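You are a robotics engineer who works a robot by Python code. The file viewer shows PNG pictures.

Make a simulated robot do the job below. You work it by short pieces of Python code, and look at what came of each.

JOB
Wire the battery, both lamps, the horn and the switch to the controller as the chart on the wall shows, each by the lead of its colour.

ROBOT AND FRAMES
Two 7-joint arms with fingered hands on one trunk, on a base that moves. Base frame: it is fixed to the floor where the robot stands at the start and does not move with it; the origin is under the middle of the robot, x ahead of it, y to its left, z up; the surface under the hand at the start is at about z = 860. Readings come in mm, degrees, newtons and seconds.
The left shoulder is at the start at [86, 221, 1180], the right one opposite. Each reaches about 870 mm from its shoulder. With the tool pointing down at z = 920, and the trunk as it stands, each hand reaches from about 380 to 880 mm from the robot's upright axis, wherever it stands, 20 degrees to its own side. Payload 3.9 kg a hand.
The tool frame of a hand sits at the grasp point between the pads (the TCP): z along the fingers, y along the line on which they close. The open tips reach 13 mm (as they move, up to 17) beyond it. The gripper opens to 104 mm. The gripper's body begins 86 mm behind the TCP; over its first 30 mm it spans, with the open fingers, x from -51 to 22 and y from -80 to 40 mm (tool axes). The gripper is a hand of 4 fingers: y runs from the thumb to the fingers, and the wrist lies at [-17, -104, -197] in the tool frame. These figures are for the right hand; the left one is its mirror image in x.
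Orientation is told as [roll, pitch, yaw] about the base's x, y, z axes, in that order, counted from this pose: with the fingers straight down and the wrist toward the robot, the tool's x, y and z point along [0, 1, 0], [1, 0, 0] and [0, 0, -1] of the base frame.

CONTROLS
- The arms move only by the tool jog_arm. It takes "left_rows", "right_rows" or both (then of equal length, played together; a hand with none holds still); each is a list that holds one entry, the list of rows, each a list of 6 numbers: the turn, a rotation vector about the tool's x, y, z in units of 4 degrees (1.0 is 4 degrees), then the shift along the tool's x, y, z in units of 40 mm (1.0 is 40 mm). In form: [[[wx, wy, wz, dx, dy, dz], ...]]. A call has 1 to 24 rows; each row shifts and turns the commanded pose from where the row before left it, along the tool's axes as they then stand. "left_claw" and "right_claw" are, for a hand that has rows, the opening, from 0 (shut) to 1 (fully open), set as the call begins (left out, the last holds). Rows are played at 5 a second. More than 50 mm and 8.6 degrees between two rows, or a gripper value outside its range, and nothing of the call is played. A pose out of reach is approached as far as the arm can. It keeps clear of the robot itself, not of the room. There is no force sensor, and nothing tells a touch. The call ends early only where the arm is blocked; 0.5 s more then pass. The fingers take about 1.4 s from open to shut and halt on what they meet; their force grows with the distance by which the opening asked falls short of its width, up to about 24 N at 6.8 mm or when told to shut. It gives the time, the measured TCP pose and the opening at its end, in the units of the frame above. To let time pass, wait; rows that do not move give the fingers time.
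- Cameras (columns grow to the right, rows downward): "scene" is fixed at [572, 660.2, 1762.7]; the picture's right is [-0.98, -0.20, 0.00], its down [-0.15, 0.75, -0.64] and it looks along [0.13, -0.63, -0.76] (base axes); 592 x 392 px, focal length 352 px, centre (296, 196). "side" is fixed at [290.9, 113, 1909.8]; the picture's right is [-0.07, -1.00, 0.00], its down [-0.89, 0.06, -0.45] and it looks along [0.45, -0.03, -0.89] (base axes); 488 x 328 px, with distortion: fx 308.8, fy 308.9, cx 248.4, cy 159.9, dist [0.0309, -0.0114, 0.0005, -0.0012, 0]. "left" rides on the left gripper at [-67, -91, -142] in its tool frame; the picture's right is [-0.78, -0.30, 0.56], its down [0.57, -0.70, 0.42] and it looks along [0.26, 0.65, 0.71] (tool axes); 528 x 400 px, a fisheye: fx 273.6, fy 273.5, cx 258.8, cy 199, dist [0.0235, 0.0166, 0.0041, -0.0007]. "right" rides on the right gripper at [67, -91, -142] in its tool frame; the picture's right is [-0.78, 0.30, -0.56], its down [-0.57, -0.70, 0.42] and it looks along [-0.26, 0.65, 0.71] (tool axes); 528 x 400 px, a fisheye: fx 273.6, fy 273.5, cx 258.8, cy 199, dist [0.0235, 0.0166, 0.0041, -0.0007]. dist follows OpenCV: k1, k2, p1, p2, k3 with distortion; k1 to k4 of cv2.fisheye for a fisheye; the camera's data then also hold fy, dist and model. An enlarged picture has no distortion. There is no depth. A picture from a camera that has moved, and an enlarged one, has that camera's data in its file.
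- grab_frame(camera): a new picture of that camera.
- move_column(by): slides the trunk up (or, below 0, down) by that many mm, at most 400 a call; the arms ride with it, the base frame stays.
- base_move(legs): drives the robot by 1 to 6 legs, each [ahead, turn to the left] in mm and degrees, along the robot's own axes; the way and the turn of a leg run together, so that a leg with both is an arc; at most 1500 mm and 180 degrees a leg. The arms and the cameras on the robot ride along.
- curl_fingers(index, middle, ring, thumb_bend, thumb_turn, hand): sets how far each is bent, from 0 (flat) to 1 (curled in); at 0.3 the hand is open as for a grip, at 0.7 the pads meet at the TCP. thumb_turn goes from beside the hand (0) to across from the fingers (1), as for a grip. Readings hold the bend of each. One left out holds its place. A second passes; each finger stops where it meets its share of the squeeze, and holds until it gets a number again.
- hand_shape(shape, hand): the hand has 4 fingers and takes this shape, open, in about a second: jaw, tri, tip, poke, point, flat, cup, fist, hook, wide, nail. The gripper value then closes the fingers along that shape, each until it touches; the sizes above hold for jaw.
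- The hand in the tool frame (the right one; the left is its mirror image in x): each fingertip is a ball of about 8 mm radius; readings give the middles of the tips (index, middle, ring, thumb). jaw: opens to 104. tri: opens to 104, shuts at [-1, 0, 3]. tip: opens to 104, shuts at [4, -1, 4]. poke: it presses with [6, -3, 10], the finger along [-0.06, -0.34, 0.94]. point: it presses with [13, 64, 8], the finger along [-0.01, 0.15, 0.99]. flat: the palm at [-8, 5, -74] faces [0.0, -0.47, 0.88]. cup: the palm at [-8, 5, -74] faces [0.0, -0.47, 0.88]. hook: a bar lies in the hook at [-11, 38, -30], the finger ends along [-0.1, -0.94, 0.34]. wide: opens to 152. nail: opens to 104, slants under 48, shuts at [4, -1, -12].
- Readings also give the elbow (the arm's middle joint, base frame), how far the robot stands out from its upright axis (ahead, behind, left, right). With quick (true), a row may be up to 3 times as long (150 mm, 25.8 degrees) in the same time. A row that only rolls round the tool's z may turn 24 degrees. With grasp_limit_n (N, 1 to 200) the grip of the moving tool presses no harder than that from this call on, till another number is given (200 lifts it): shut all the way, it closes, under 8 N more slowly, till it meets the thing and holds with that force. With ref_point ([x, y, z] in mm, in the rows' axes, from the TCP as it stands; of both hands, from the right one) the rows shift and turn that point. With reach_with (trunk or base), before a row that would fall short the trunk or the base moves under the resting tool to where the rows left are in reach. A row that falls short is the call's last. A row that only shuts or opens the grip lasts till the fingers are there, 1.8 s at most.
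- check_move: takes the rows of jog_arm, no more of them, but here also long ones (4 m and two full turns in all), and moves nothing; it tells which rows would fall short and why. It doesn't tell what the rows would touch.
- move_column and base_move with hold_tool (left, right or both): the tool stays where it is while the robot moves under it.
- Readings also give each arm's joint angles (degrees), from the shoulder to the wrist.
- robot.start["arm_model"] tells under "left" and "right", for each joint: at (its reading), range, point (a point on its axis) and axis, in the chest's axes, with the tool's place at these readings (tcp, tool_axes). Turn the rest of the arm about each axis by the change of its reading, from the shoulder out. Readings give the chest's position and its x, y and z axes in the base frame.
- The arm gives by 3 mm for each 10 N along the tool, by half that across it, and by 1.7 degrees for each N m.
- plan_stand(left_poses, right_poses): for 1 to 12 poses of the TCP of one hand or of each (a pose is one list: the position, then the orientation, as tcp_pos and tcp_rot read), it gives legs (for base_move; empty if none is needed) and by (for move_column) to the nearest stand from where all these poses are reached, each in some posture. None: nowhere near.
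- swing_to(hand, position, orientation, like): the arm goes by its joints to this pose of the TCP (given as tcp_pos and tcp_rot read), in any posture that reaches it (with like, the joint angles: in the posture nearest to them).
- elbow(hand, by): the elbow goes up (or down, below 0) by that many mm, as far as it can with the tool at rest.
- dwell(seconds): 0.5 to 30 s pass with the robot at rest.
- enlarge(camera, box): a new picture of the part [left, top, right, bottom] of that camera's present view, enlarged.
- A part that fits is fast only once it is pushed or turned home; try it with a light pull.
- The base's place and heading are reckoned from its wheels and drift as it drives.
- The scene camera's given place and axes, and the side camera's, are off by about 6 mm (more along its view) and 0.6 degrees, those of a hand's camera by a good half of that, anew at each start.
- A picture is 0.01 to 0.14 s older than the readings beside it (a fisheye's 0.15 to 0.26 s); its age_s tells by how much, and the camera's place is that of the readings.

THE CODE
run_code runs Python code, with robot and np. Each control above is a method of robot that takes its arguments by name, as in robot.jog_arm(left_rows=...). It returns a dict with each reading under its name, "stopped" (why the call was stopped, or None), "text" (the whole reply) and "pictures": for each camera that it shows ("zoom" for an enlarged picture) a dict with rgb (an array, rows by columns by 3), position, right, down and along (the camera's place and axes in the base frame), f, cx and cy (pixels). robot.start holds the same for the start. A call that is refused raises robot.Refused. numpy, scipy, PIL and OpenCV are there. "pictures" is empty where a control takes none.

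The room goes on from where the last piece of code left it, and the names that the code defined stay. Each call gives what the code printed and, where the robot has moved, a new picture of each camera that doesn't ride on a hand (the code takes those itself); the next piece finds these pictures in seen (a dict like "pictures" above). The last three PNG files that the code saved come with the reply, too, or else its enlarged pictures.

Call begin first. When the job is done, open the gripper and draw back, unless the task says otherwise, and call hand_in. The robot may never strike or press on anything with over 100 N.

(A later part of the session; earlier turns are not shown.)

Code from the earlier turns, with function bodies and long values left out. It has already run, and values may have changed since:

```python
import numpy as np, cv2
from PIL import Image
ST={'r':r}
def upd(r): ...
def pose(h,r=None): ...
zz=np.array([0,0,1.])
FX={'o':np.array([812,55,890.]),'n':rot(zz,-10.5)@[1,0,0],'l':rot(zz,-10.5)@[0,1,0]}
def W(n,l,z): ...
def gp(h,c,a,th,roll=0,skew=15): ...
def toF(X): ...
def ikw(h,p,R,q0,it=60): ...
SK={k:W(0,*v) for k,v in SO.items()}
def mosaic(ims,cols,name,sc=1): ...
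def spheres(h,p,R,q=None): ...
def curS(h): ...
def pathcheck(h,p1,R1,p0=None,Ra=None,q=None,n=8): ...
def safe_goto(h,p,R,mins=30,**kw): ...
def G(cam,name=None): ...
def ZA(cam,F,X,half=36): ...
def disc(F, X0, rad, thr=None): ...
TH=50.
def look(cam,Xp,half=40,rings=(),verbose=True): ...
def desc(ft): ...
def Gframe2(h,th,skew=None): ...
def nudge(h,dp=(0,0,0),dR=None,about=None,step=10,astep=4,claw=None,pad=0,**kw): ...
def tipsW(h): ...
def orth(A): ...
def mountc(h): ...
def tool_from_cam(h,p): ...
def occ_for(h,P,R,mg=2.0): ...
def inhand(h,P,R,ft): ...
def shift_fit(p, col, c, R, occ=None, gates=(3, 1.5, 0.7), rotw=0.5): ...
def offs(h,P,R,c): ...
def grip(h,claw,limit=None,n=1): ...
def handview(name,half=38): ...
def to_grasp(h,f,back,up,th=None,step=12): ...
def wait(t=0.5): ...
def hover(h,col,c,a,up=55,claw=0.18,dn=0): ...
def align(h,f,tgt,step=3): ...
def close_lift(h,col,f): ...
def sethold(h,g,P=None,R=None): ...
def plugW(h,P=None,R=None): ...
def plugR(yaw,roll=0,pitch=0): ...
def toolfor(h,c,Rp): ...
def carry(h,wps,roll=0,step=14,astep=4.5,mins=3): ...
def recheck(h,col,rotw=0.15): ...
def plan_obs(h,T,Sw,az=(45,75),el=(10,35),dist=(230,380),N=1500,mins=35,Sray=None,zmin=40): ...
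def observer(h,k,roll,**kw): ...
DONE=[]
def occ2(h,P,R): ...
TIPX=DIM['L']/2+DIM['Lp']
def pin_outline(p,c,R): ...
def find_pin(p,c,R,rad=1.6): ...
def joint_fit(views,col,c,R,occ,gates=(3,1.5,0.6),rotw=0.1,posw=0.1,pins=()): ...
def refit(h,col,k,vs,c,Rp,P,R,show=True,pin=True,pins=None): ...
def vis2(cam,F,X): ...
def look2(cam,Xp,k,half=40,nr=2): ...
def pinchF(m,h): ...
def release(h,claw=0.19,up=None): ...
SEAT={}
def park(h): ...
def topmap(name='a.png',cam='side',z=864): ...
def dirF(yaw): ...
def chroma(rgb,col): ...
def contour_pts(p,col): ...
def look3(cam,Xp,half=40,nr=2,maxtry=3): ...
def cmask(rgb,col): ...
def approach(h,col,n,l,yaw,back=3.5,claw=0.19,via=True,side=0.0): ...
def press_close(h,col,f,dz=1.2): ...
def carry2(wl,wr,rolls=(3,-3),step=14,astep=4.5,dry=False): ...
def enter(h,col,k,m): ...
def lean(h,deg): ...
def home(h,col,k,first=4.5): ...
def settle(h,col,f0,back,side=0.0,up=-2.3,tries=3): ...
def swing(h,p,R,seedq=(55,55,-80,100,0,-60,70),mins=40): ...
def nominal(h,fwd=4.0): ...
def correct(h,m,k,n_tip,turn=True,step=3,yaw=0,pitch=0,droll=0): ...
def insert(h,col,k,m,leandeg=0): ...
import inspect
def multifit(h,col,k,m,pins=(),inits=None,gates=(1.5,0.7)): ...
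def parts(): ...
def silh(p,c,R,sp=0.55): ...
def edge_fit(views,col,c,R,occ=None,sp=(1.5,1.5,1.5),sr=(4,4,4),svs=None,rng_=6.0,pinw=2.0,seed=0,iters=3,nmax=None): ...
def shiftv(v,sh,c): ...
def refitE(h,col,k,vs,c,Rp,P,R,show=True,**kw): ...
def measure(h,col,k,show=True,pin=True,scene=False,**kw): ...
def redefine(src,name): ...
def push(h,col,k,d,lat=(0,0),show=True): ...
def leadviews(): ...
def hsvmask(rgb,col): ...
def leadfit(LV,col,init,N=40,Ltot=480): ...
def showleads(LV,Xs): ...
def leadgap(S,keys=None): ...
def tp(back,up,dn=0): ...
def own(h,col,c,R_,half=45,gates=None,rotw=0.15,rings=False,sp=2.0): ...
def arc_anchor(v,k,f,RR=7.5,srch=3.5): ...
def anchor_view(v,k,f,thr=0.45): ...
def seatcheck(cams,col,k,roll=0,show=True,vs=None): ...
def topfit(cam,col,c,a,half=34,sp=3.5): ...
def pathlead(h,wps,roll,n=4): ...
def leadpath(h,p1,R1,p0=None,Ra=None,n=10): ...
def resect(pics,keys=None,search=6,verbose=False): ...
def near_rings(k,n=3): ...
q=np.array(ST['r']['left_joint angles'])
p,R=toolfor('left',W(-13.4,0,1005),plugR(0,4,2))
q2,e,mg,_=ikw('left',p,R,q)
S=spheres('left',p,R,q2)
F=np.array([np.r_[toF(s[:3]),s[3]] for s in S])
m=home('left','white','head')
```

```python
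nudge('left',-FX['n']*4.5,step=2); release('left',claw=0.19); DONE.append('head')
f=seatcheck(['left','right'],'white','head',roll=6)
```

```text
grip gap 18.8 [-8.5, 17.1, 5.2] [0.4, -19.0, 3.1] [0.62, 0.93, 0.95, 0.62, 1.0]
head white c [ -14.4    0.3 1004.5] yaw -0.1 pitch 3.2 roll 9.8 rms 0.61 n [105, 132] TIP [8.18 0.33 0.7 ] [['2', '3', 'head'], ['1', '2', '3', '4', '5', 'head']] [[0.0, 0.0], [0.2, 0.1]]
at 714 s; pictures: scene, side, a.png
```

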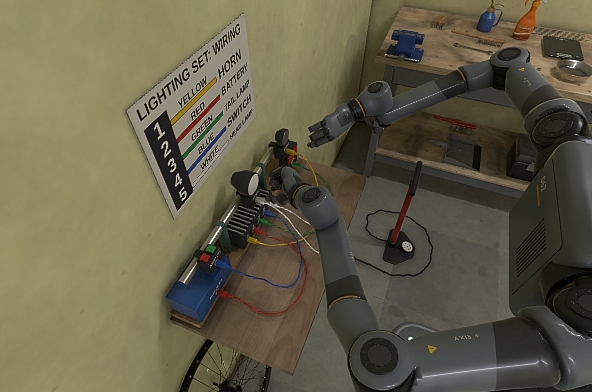

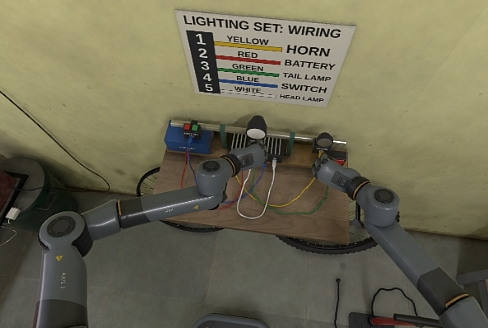

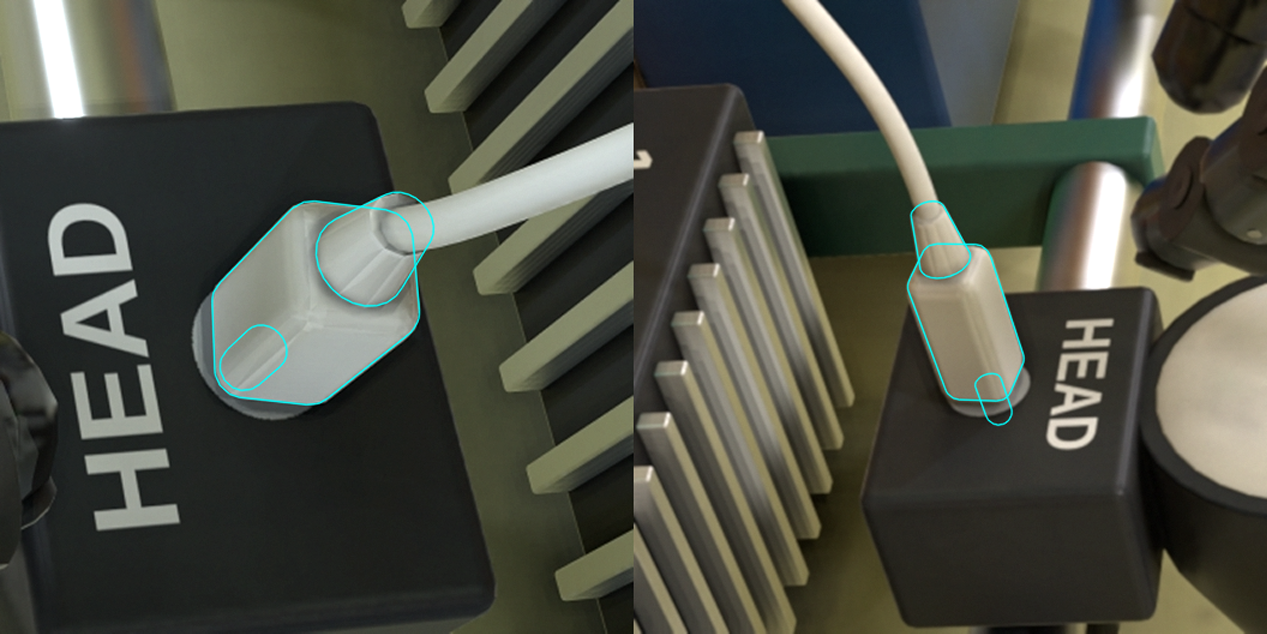

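```python
nudge('left',zz*45-FX['n']*40,step=15)
pz=gp('left',W(-130,300,1110),dirF(10),TH); print(pathcheck('left',*pz),leadpath('left',*pz)); safe_goto('left',*pz,mins=20)
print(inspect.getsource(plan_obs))
ob=plan_obs('right',SK['head']-FX['n']*6,curS('left'),az=(78,88),el=(12,40),dist=(180,300),mins=35)
print(pathcheck('right',*ob),leadpath('right',*ob))
```

```text
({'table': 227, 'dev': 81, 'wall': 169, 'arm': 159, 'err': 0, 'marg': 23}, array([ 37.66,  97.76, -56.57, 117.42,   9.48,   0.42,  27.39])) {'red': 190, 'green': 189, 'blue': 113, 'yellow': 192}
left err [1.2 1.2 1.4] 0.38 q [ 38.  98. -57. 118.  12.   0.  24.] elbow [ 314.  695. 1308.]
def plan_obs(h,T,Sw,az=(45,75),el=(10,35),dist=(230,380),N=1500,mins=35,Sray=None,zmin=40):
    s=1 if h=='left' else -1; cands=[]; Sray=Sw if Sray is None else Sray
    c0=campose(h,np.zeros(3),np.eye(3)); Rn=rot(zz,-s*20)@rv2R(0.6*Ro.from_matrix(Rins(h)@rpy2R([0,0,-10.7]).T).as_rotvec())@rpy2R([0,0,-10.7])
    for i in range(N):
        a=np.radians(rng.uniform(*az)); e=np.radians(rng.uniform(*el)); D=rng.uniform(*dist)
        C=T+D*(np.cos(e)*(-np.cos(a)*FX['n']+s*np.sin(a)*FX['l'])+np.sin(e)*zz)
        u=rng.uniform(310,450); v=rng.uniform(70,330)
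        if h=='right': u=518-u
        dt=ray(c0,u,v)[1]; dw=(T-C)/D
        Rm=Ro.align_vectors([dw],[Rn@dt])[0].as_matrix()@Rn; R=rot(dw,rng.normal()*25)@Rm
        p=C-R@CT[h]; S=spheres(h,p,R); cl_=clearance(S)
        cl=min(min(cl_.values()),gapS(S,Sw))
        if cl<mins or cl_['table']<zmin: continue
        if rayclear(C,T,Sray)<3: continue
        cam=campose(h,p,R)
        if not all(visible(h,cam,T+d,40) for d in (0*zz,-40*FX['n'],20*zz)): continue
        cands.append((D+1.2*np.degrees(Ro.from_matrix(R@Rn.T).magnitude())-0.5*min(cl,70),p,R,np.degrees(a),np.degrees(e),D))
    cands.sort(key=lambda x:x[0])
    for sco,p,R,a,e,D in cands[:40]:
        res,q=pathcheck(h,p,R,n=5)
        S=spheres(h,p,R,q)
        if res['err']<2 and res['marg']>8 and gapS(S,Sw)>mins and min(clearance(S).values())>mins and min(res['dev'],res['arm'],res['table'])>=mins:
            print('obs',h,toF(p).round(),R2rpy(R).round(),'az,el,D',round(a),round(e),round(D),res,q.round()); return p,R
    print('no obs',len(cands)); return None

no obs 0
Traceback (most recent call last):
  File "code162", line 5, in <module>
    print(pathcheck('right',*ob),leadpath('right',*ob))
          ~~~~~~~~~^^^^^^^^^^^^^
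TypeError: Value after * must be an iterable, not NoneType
at 718 s; pictures: scene, side
```

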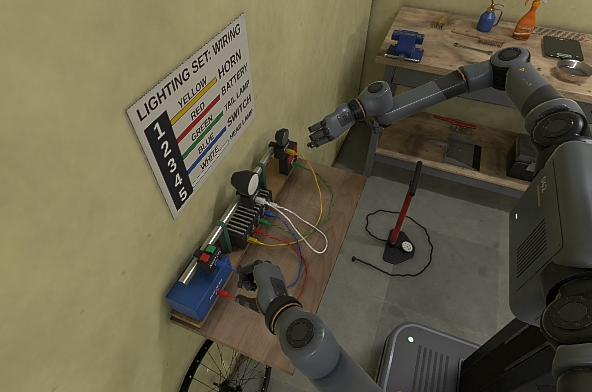

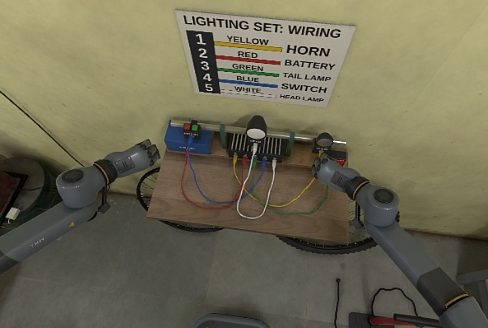

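```python
ob=plan_obs('right',SK['head']-FX['n']*6,curS('left'),az=(68,88),el=(30,58),dist=(200,340),mins=35,N=4000)
if ob: print(pathcheck('right',*ob),leadpath('right',*ob))
```

```text
obs right [ -26.  -43. 1170.] [-45. -36. 114.] az,el,D 69 34 276 {'table': 221, 'dev': 39, 'wall': 54, 'arm': 293, 'err': 0, 'marg': 29} [ 78.  38. -87.  31.   9.  81.  42.]
({'table': 214, 'dev': 39, 'wall': 54, 'arm': 293, 'err': 0, 'marg': 29}, array([ 77.37,  37.4 , -86.03,  31.05,   7.41,  81.38,  42.5 ])) {'red': 256, 'green': 179, 'blue': 221, 'yellow': 72}
at 718 s; pictures: none, as the robot has not moved
```

```python
nudge('right',zz*50-FX['n']*10,step=20)
safe_goto('right',*ob,mins=30); wait()
F=G('right')
zs=[ZA('right',F,SK[k]-FX['n']*8,24) for k in ('head','5','3','1','sw')]
mosaic([F['rgb']]+[np.clip(z['rgb']*1.3,0,255).astype('uint8') for z in zs],3,'b.png',1.1)
f=seatcheck(['left','right'],'white','head',roll=9)
```

```text
right err [ 1.5 -2.  -0.4] 0.38 q [ 77.  36. -86.  29.   7.  82.  43.] elbow [ 393. -136. 1242.]
head white c [ -14.1    0.3 1004.1] yaw -0.2 pitch 2.7 roll 5.0 rms 0.82 n [137, 156] TIP [8.55 0.31 0.17] [['1', '2', '3', '4', '5', 'head'], ['1', 'head']] [[0.0, -0.0], [0.0, 0.0]]
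at 723 s; pictures: scene, side, b.png, a.png
```

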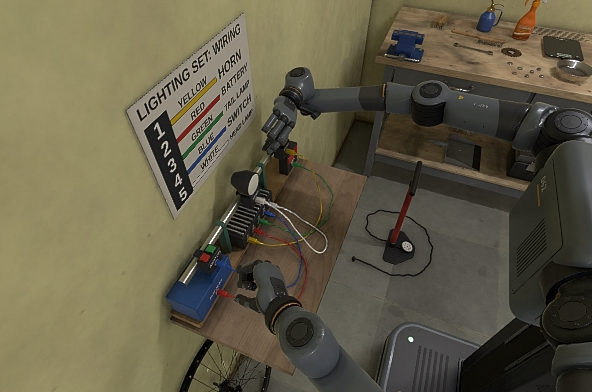

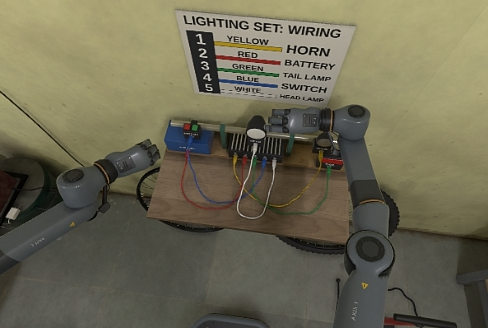

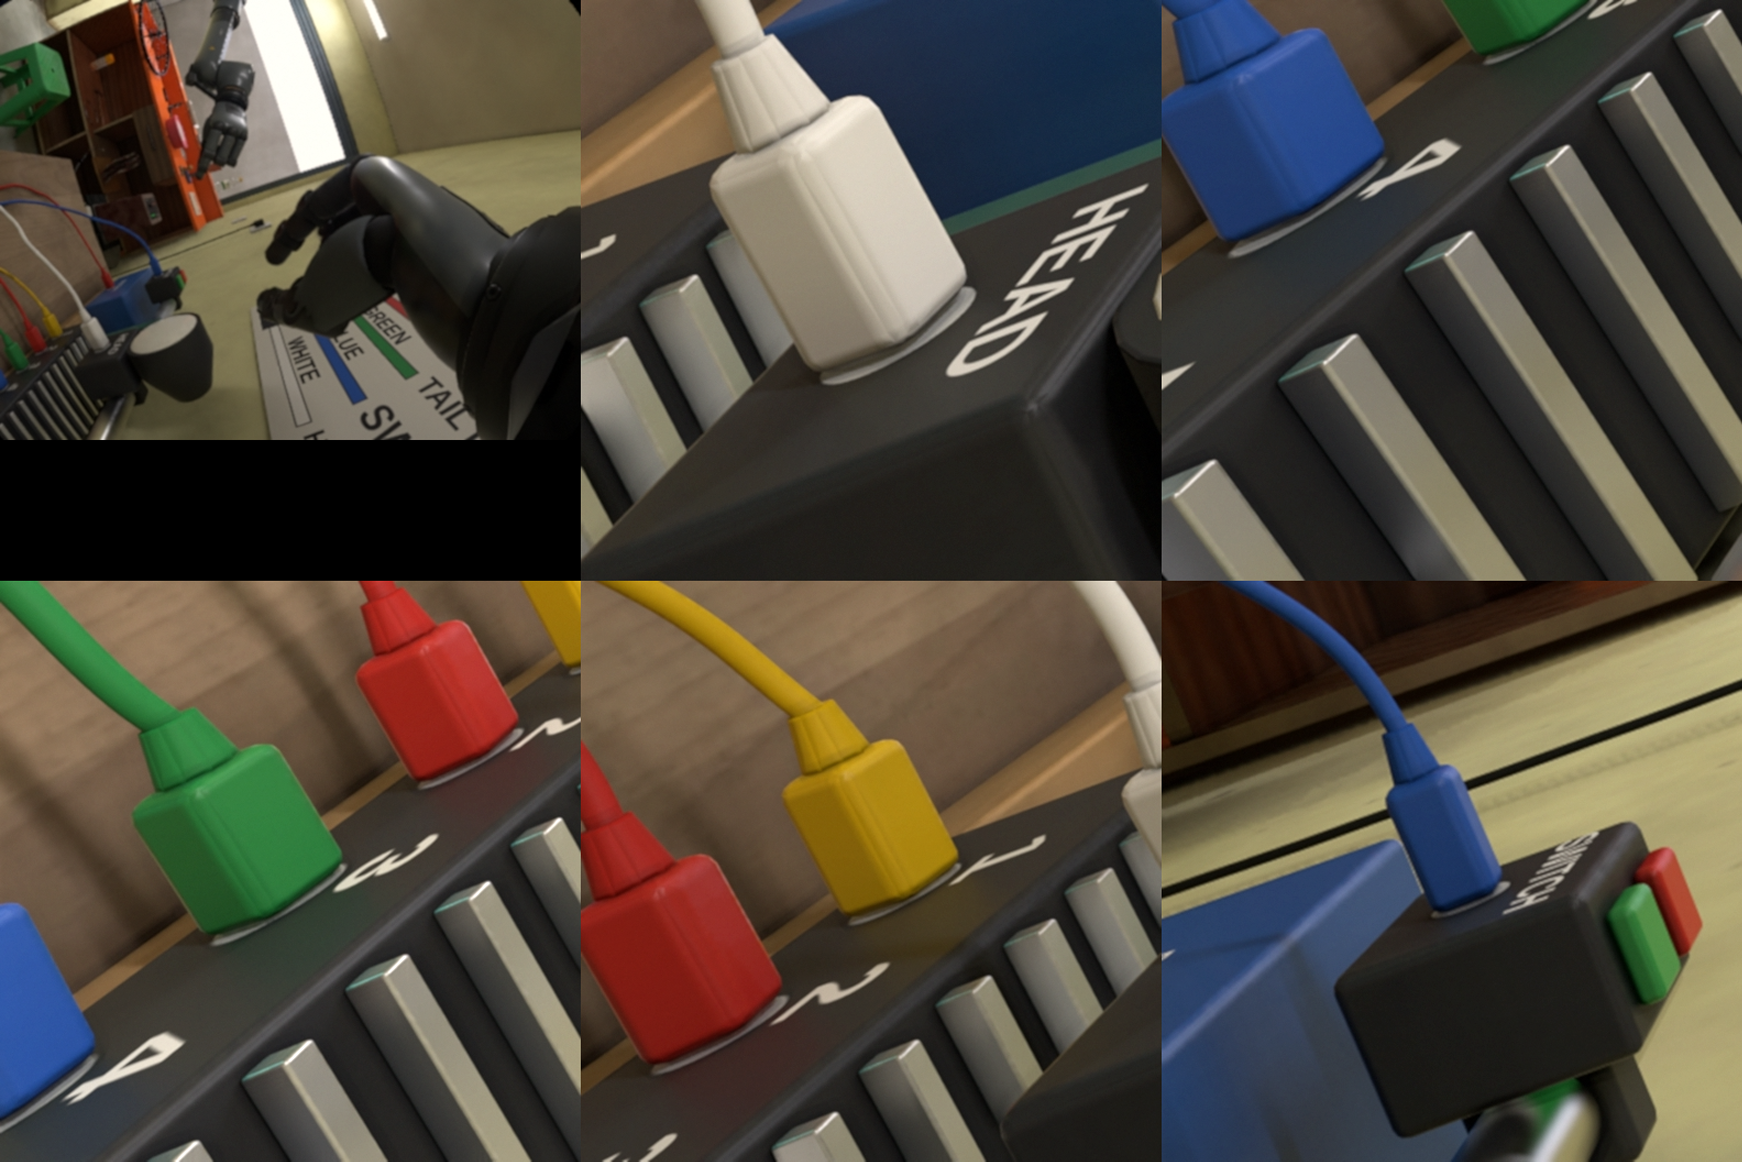

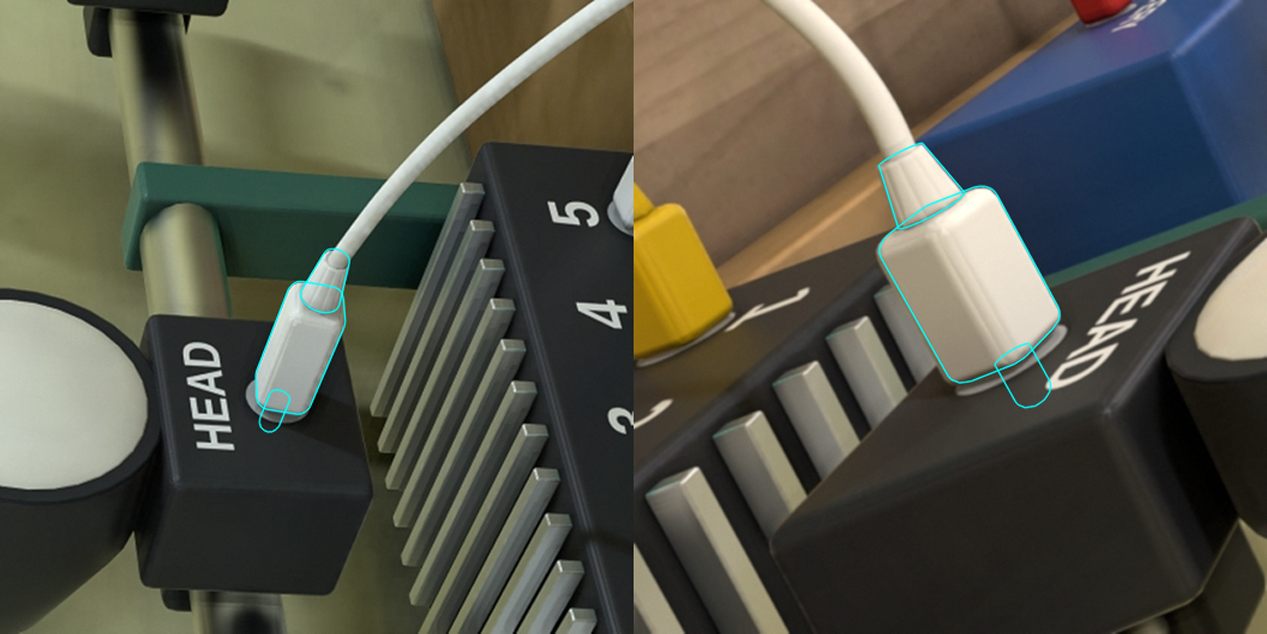

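```python
COL={'1':'yellow','2':'red','3':'green','4':'blue','5':'white','horn':'yellow','bat':'red','tail':'green','sw':'blue','head':'white'}
def finalcheck(keys,name):
    Fs={c:G(c) for c in ('left','right')}; ims=[]
    for k in keys:
        cams=[c for c in Fs if vis2(c,Fs[c],SK[k]) and vis2(c,Fs[c],SK[k]-FX['n']*30)]
        if not cams: print(k,'not seen'); continue
        f=seatcheck(cams,COL[k],k,roll=0,show=False); i=int(np.argmin([np.linalg.norm(v['position']-SK[k]) for v in f['vs']])); ims.append(f['ims'][i])
    mosaic(ims,min(5,len(ims)),name,0.72)
finalcheck(['1','2','3','4','sw','bat'],'a.png')
pz=gp('right',W(-110,-230,1130),dirF(0),TH); print(pathcheck('right',*pz),leadpath('right',*pz)); safe_goto('right',*pz,mins=30)
pz=gp('right',W(-110,-420,1080),dirF(0),TH); print(pathcheck('right',*pz),leadpath('right',*pz)); safe_goto('right',*pz,mins=30); wait()
finalcheck(['5','head','horn','tail'],'b.png')
```

```text
1 yellow c [-13.4  72.  902.4] yaw 0.2 pitch -0.4 roll 0.5 rms 1.04 n [131, 138] TIP [9.19 0.09 0.21] [['1', '2', '3', '4'], ['head']] [[-0.1, 0.1], [-0.1, -0.1]]
2 red c [-13.6  36.4 901.9] yaw -1.0 pitch 1.1 roll -11.1 rms 1.02 n [141, 142] TIP [ 8.99 -0.04  0.26] [['1', '2', '3', '4', '5'], ['head', 'arc0.45']] [[-0.1, 0.0], [-0.0, -0.0]]
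3 green c [-13.5   0.3 902.3] yaw -0.5 pitch -0.3 roll 2.0 rms 0.96 n [145] TIP [9.08 0.05 0.15] [['2', '3', '4', '5']] [[-0.0, 0.0]]
4 blue c [-13.7 -34.8 901.9] yaw -3.5 pitch 0.6 roll -5.1 rms 1.00 n [148] TIP [ 8.85 -0.16  0.18] [['2', '3', '4', '5']] [[-0.1, -0.0]]
sw blue c [ -13.5  220.2 1004.9] yaw 0.1 pitch 0.8 roll -4.5 rms 0.95 n [101, 136] TIP [9.13 0.32 0.14] [['bat', 'sw'], ['sw', 'arc0.49']] [[-0.0, 0.0], [0.0, 0.0]]
bat red c [-13.6 249.4 901.8] yaw 2.0 pitch 1.1 roll 10.1 rms 0.96 n [127, 136] TIP [9.01 0.11 0.06] [['bat', 'sw'], ['sw']] [[-0.2, 0.1], [-0.2, -0.1]]
({'table': 261, 'dev': 52, 'wall': 85, 'arm': 309, 'err': 0, 'marg': 36}, array([ 53.16,  95.22, -69.25, 108.06,  -6.38,  14.48,  42.34])) {'red': 263, 'green': 227, 'blue': 242, 'yellow': 127}
right err [-1.5  1.1  1.2] 0.43 q [ 51.  95. -67. 108.  -7.  14.  43.] elbow [ 152. -293. 1312.]
({'table': 216, 'dev': 99, 'wall': 187, 'arm': 457, 'err': 0, 'marg': 37}, array([ 34.79,  94.76, -60.35,  82.16,   5.93,  41.86,  23.69])) {'red': 340, 'green': 207, 'blue': 292, 'yellow': 126}
right err [ 0.8 -0.1 -0.4] 0.42 q [ 35.  95. -60.  82.   6.  42.  24.] elbow [ 138. -300. 1288.]
5 white c [-14.3 -71.2 902. ] yaw -1.7 pitch 0.3 roll -10.5 rms 0.78 n [154, 145] TIP [8.3  0.1  0.19] [['3', '4', '5'], ['1', '2', '3', '4', '5']] [[-0.0, 0.0], [0.0, -0.0]]
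head white c [ -14.5    0.6 1004.3] yaw 0.2 pitch 3.3 roll 4.2 rms 0.83 n [138, 148] TIP [8.07 0.81 0.61] [['1', '2', '3', '4', '5', 'head'], ['1', 'bat', 'head', 'sw']] [[0.1, 0.1], [0.2, -0.1]]
horn yellow c [ -13.9 -219.2 1004.4] yaw -2.1 pitch 1.6 roll -4.1 rms 1.05 n [158, 126] TIP [8.76 0.02 0.15] [['horn', 'tail'], ['horn', 'tail']] [[-0.0, 0.0], [0.0, -0.0]]
tail green c [ -13.9 -269.7  902. ] yaw -0.2 pitch 0.7 roll -5.2 rms 0.91 n [128] TIP [8.77 0.21 0.41] [['horn', 'tail']] [[0.1, -0.0]]
at 727 s; pictures: scene, side, a.png, b.png
```

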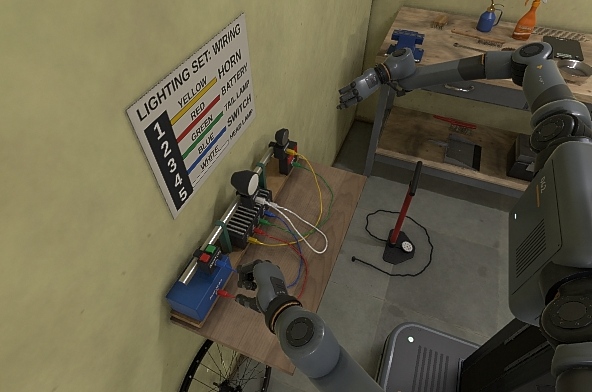

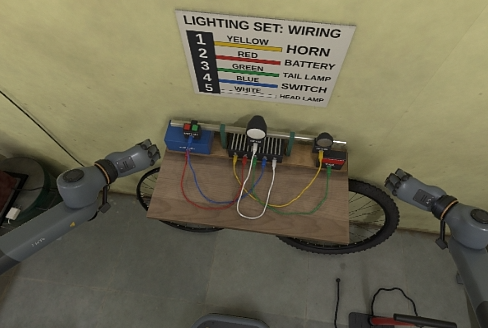

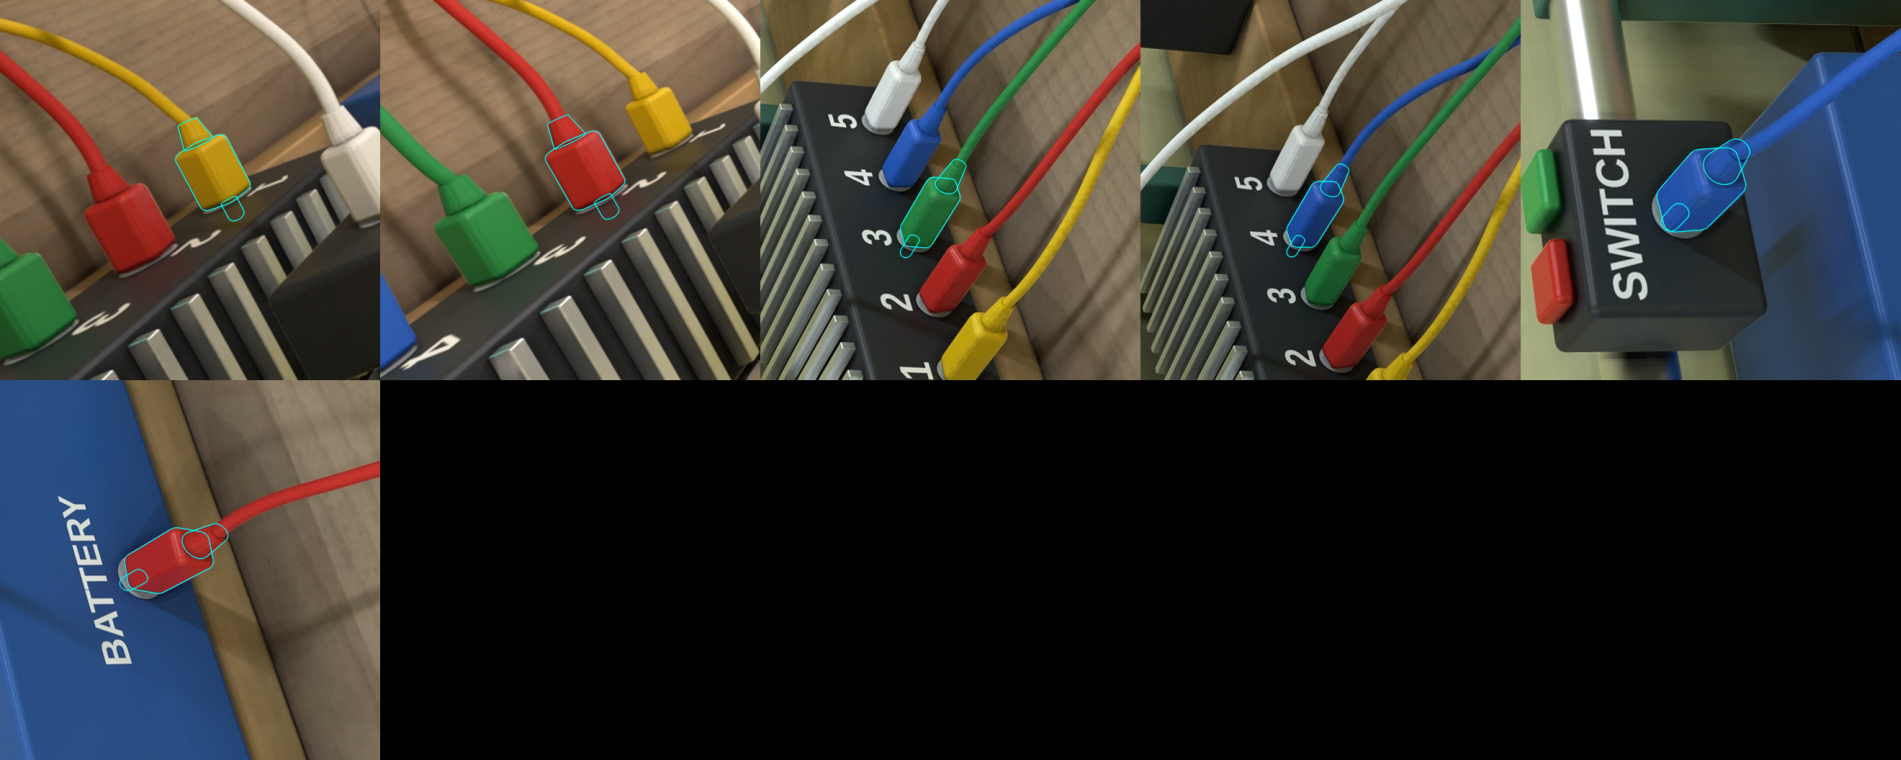

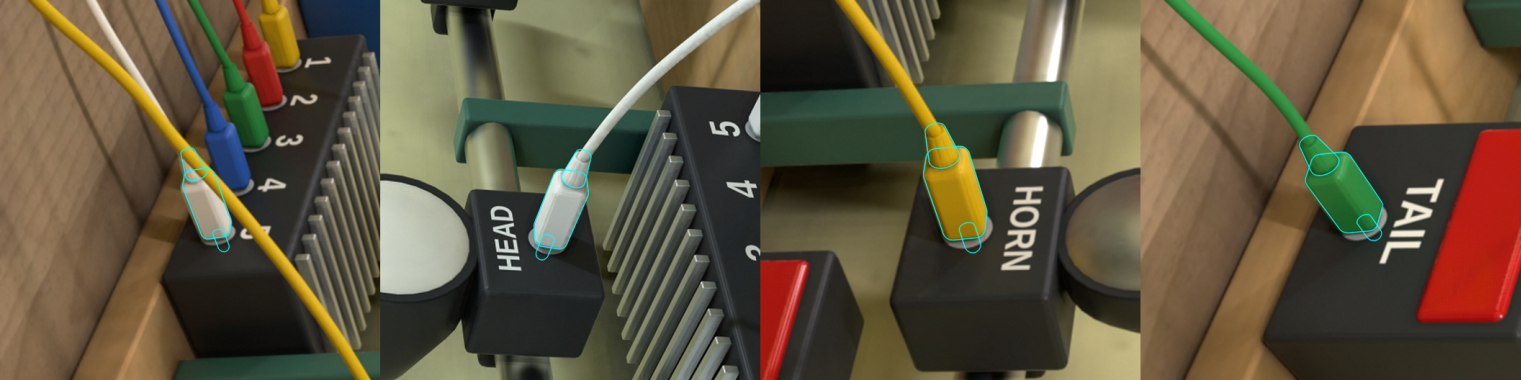

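```python
src=inspect.getsource(edge_fit)
srcL=src.replace("def edge_fit(","def edge_fit_lin(").replace("np.log(v['rgb'].astype('float32')+15)","(v['rgb'].astype('float32')/255)**1.3*2.5")
redefine(srcL,'edge_fit_lin')
def lin(k):
    f=SEAT[k]; g=edge_fit_lin(f['vs'],COL[k],f['c'],f['R'],None,sp=(2.5,0.7,0.7),sr=(5,2,2),nmax=-0.8,tipk=k)
    return (toF(g['c']+TIPX*g['R'][:,0])-toF(SK[k])).round(2)
for k in COL: print(k,lin(k))
FL=G('left'); FR=G('right')
before={(c,k):ZA(c,F,SK[k]-FX['n']*14,18) for c,F in (('left',FL),('right',FR)) for k in ('5','head')}
upd(robot.dwell(seconds=25))
ims=[]
for (c,k),b in before.items():
    a_=ZA(c,FL if c=='left' else FR,SK[k]-FX['n']*14,18)
    g0=cv2.cvtColor(b['rgb'],cv2.COLOR_RGB2GRAY); g1=cv2.cvtColor(a_['rgb'],cv2.COLOR_RGB2GRAY)
    ims.append(np.dstack([g0,g1,g1]))
mosaic(ims,4,'a.png',0.9)
for k in ('5','head'): seatcheck(['left','right'],'white',k,roll=0,show=False); print(lin(k))
```

```text
1 [8.92 0.16 0.15]
2 [8.8  0.01 0.19]
3 [9.13 0.13 0.2 ]
4 [ 8.59 -0.13  0.15]
5 [ 8.26 -0.1   0.06]
horn [8.62 0.02 0.15]
bat [8.82 0.08 0.17]
tail [8.65 0.22 0.36]
sw [9.09 0.17 0.08]
head [8.54 0.2  0.21]
5 white c [-14.3 -71.3 902. ] yaw -1.5 pitch 0.4 roll -10.4 rms 0.80 n [154, 145] TIP [8.33 0.09 0.21] [['3', '4', '5'], ['1', '2', '3', '4', '5']] [[-0.0, 0.0], [0.0, -0.0]]
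[ 8.29 -0.08  0.04]
head white c [ -14.5    0.6 1004.3] yaw 0.1 pitch 3.3 roll 4.1 rms 0.81 n [138, 148] TIP [8.08 0.76 0.63] [['1', '2', '3', '4', '5', 'head'], ['1', 'bat', 'head', 'sw']] [[0.1, 0.1], [0.2, -0.1]]
[8.31 0.43 0.32]
at 752 s; pictures: scene, side, a.png
```

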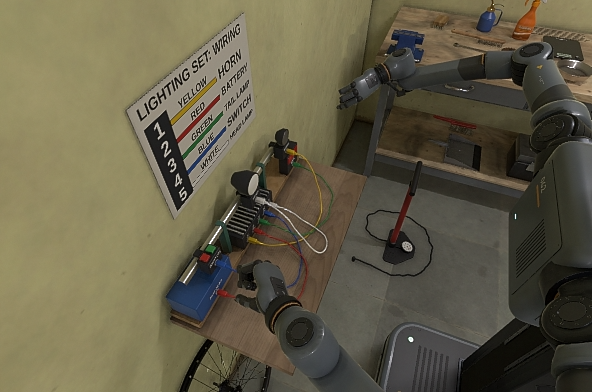

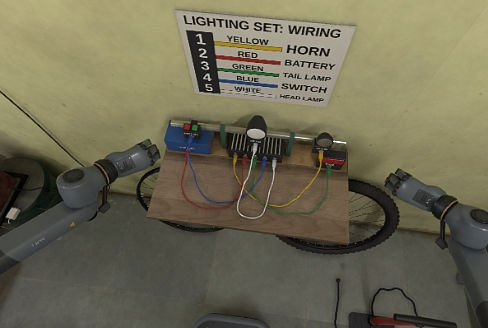

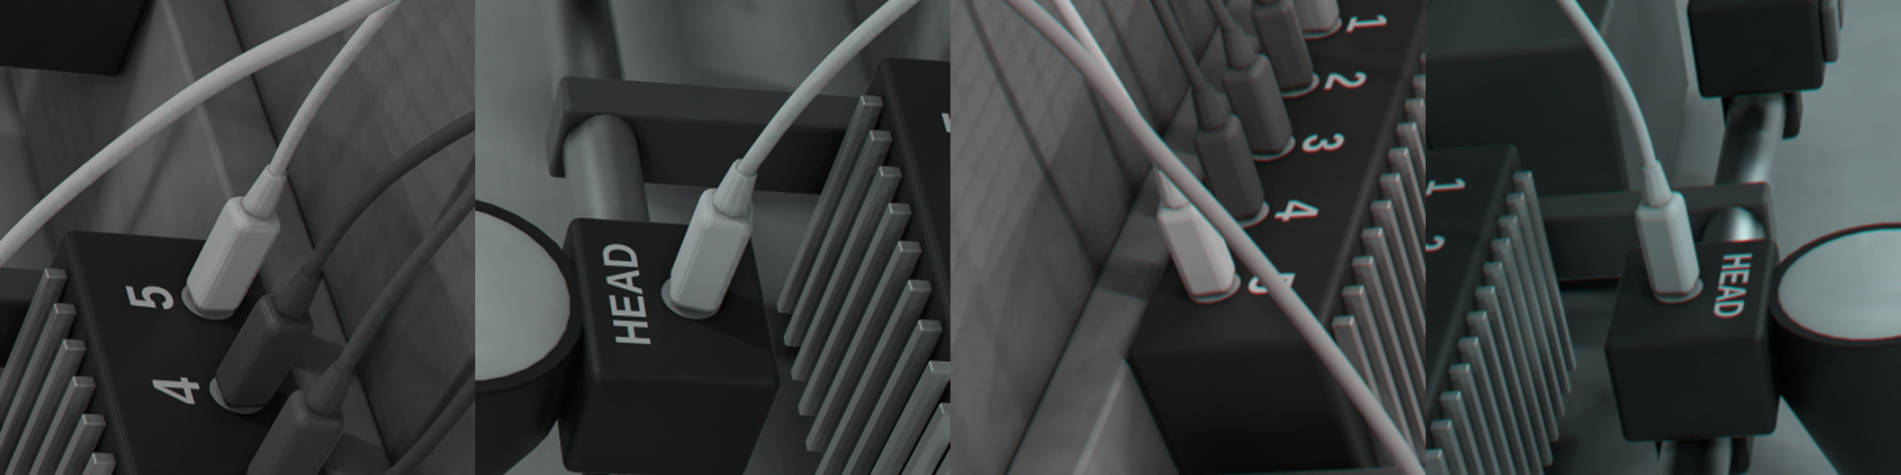

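```python
ob=plan_obs('right',SK['5']-FX['n']*6,curS('left'),az=(62,85),el=(38,58),dist=(230,340),mins=35,N=4000)
print(pathcheck('right',*ob),leadpath('right',*ob))
```

```text
obs right [ -77.  -94. 1034.] [-20.   4. 130.] az,el,D 65 54 306 {'table': 158, 'dev': 44, 'wall': 62, 'arm': 308, 'err': 0, 'marg': 25} [ 81.  36. -88.  30. -39.  90.  37.]
({'table': 158, 'dev': 44, 'wall': 62, 'arm': 308, 'err': 0, 'marg': 25}, array([ 80.83,  35.94, -88.88,  30.5 , -38.82,  89.88,  37.22])) {'red': 170, 'green': 146, 'blue': 133, 'yellow': 41}
at 752 s; pictures: none, as the robot has not moved
```

```python
back=pose('right')
pw=(ob[0]+zz*70-FX['n']*15,ob[1]); print(pathcheck('right',*pw),leadpath('right',*pw))
safe_goto('right',*pw,mins=30); safe_goto('right',*ob,mins=30,step=12); wait()
F=G('right'); z=ZA('right',F,(SK['5']+SK['4'])/2-FX['n']*10,34)
Image.fromarray(np.clip(z['rgb']*1.3,0,255).astype('uint8')).resize((1000,1000),Image.BICUBIC).save('b.png')
for k in ('4','5'): seatcheck(['left','right'],COL[k],k,roll=-6,show=(k=='5')); print(lin(k))
```

```text
({'table': 214, 'dev': 62, 'wall': 77, 'arm': 307, 'err': 0, 'marg': 24}, array([ 85.51,  43.7 , -85.99,  41.57, -39.79,  91.31,  44.48])) {'red': 228, 'green': 185, 'blue': 201, 'yellow': 90}
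right err [ 3.4 -0.3 -0.7] 0.3 q [ 85.  42. -84.  39. -41.  93.  44.] elbow [ 386. -151. 1289.]
right err [ 0.  -1.9 -0.5] 0.19 q [ 80.  35. -86.  29. -41.  91.  37.] elbow [ 395. -128. 1250.]
4 blue c [-13.8 -34.7 902. ] yaw -3.5 pitch 0.6 roll -5.2 rms 1.01 n [147, 148] TIP [ 8.8  -0.11  0.21] [['2', '3', '4', '5'], ['3', '4', '5']] [[-0.0, -0.0], [-0.0, 0.0]]
[ 8.8  -0.1   0.21]
5 white c [-13.7 -71.8 901.8] yaw 0.1 pitch 1.2 roll -5.9 rms 0.85 n [156, 143] TIP [8.97 0.22 0.25] [['3', '4', '5'], ['4', '5']] [[0.1, -0.1], [-0.1, -0.0]]
[ 8.97 -0.06  0.13]
at 758 s; pictures: scene, side, b.png, a.png
```

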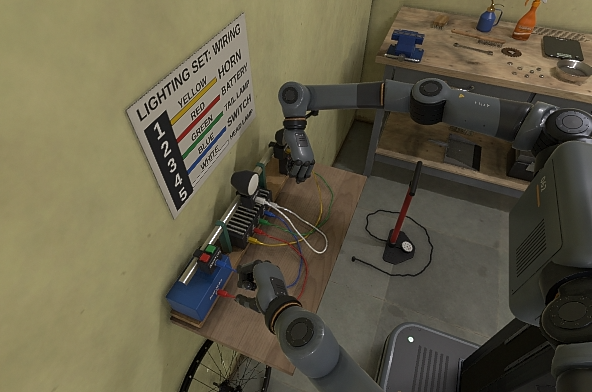

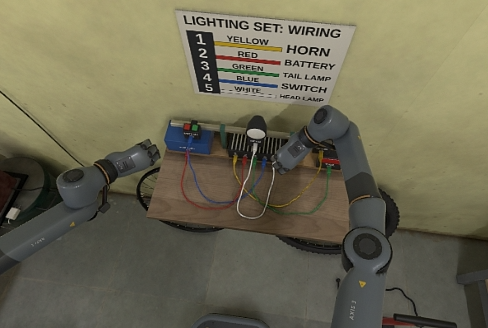

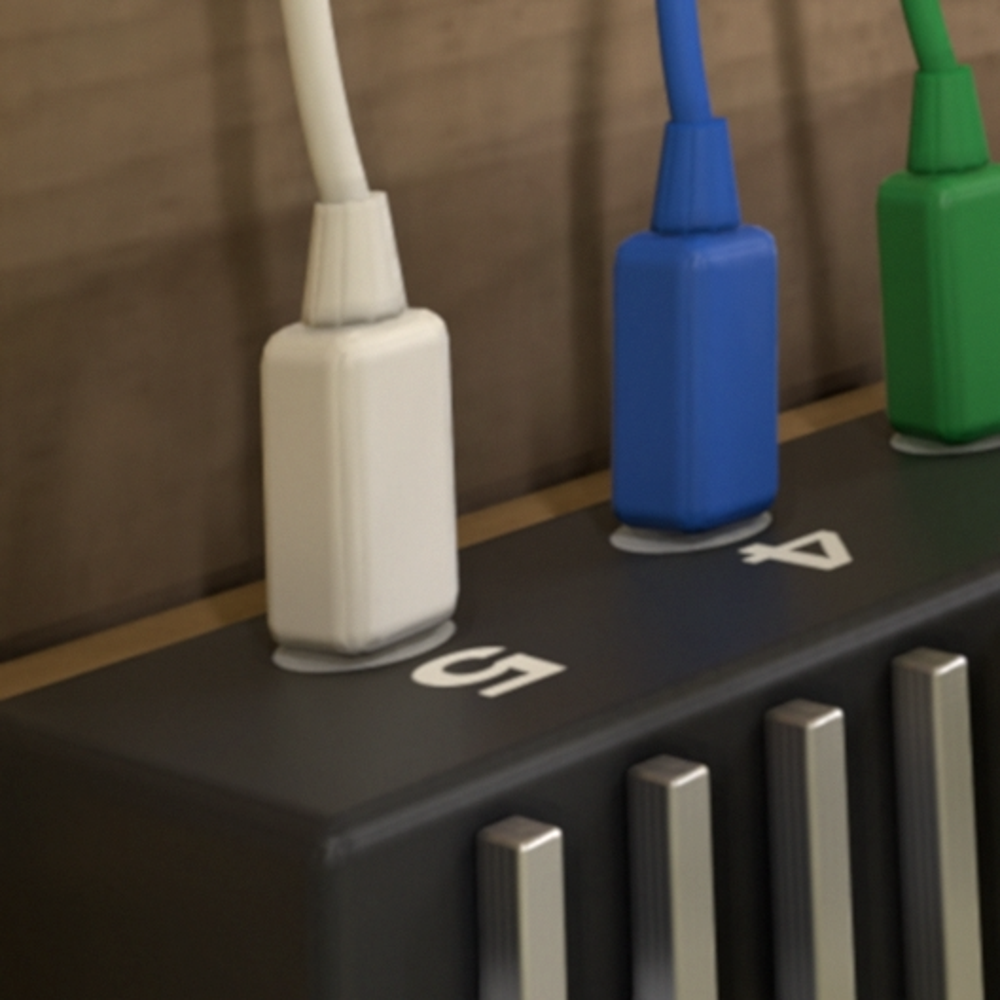

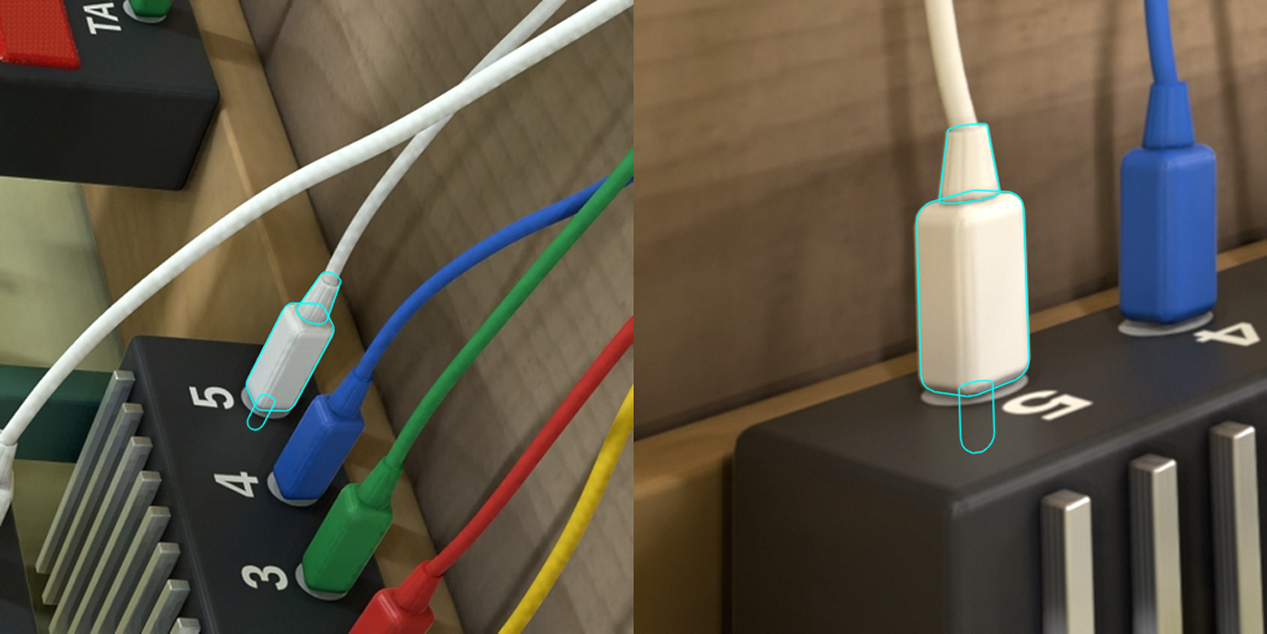

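```python
safe_goto('right',*pw,mins=30,step=15)
pz=gp('right',W(-200,-440,1130),dirF(0),TH); print(pathcheck('right',*pz),leadpath('right',*pz)); safe_goto('right',*pz,mins=30)
pz=gp('left',W(-200,450,1130),dirF(0),TH); print(pathcheck('left',*pz),leadpath('left',*pz)); safe_goto('left',*pz,mins=30)
grip('right',1.0,200,n=6); grip('left',1.0,200,n=6); wait(2)
topmap('a.png')
z=robot.enlarge(camera='side',box=[130,0,390,250])['pictures']['zoom']['rgb']; Image.fromarray(z).resize((z.shape[1]*2,z.shape[0]*2),Image.BICUBIC).save('b.png')
```

```text
right err [1.3 0.8 1.3] 0.24 q [ 88.  44. -90.  42. -36.  91.  44.] elbow [ 383. -153. 1292.]
({'table': 233, 'dev': 78, 'wall': 112, 'arm': 349, 'err': 0, 'marg': 29}, array([ 46.88, 118.15, -80.11, 101.16,  20.58,  46.41,  14.14])) {'red': 249, 'green': 217, 'blue': 217, 'yellow': 112}
right err [-0.2 -0.7 -0.4] 0.49 q [ 48. 118. -82. 102.  21.  46.  12.] elbow [  64. -271. 1375.]
({'table': 243, 'dev': 124, 'wall': 211, 'arm': 472, 'err': 0, 'marg': 25}, array([  9.85, 121.58, -44.83, 106.99,  33.78,  42.88,   6.07])) {'red': 212, 'green': 360, 'blue': 146, 'yellow': 311}
left err [ 0.2  0.7 -0.1] 0.39 q [  9. 122. -44. 107.  34.  43.   6.] elbow [ 256.  685. 1398.]
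grip gap 102.5 [12.5, 56.8, 2.6] [0.7, -60.3, 1.4] [0.31, 0.93, 0.95, 0.3, 0.98]
grip gap 96.0 [-11.8, 56.5, 3.6] [0.4, -60.9, 1.2] [0.31, 0.93, 0.95, 0.35, 0.98]
at 774 s; pictures: scene, side, a.png, b.png
```

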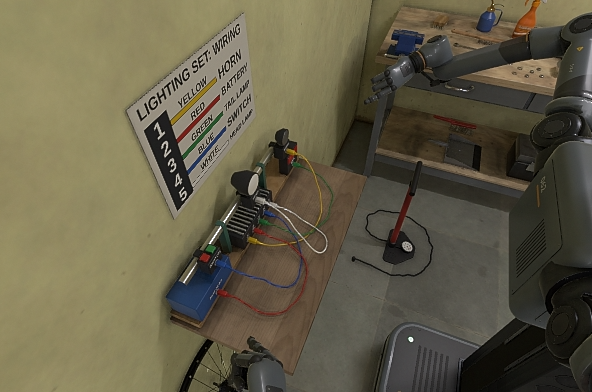

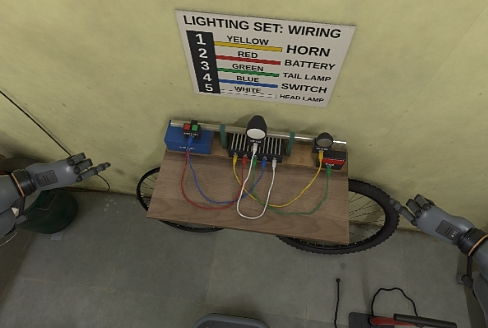

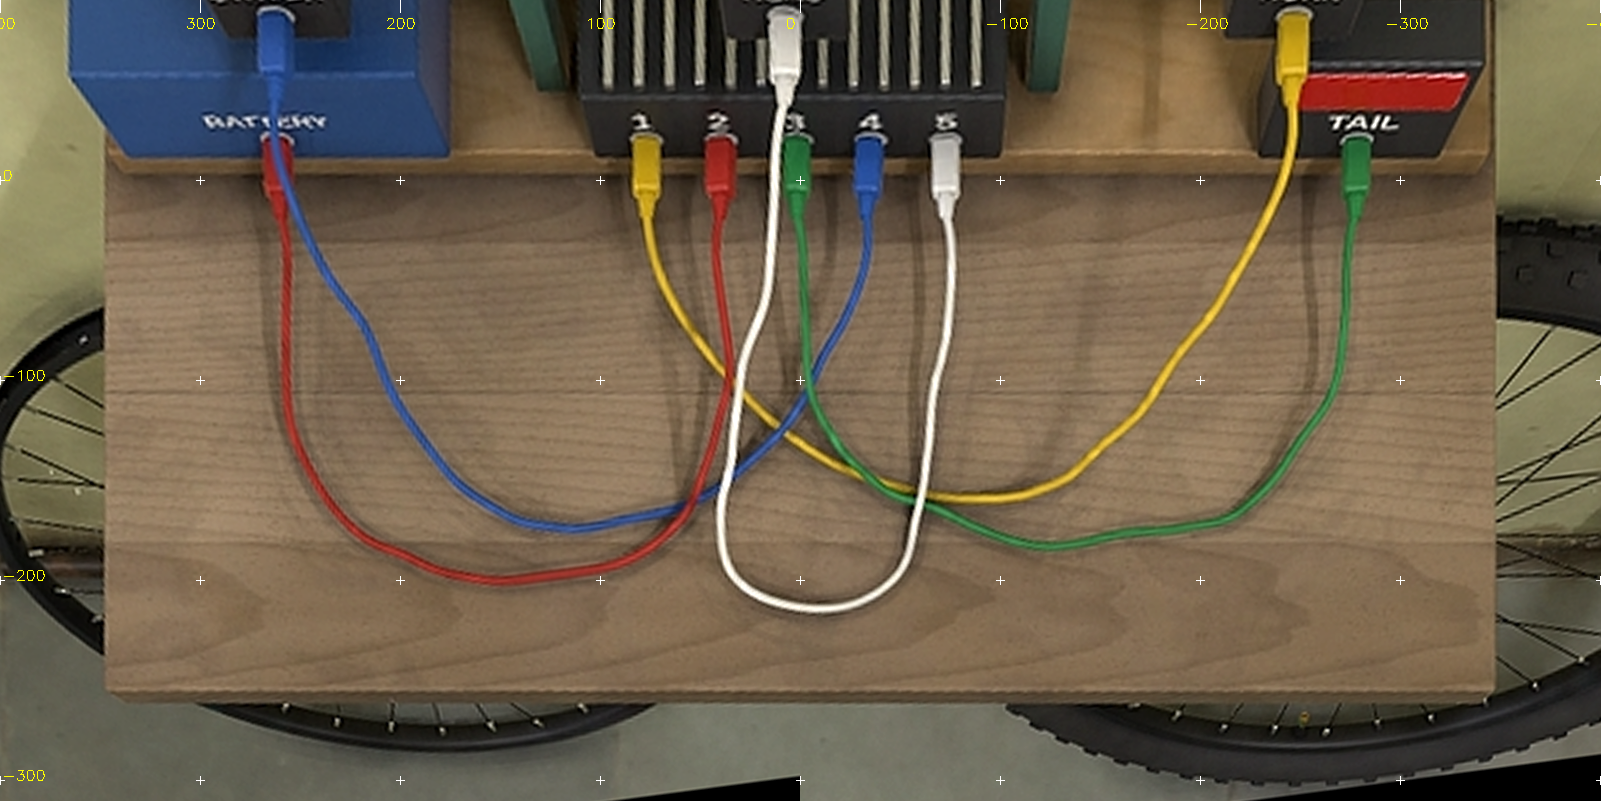

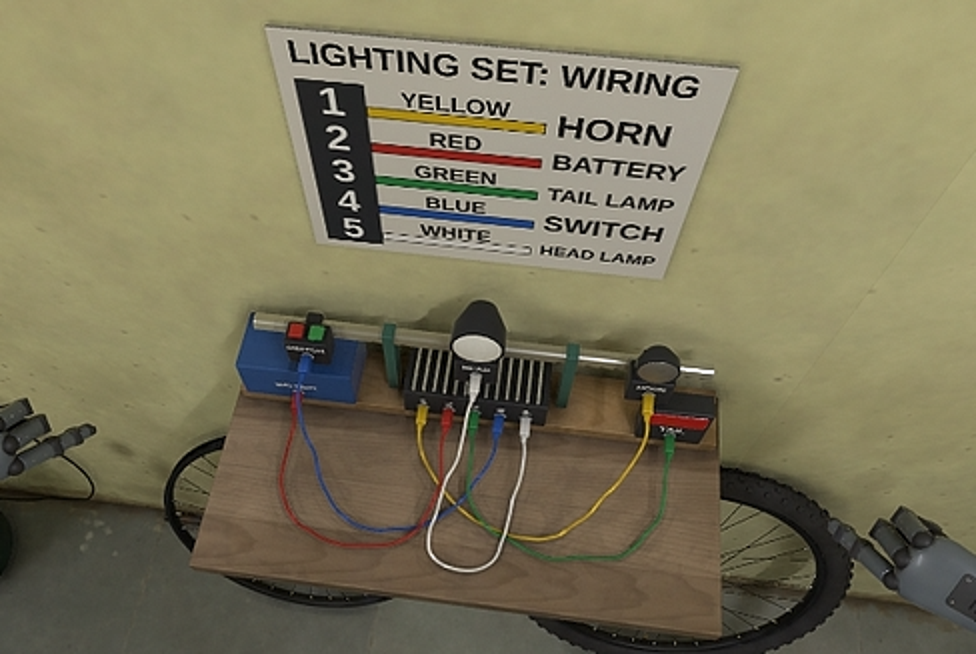

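Request:
hand_in()

```text
Handed in.
```

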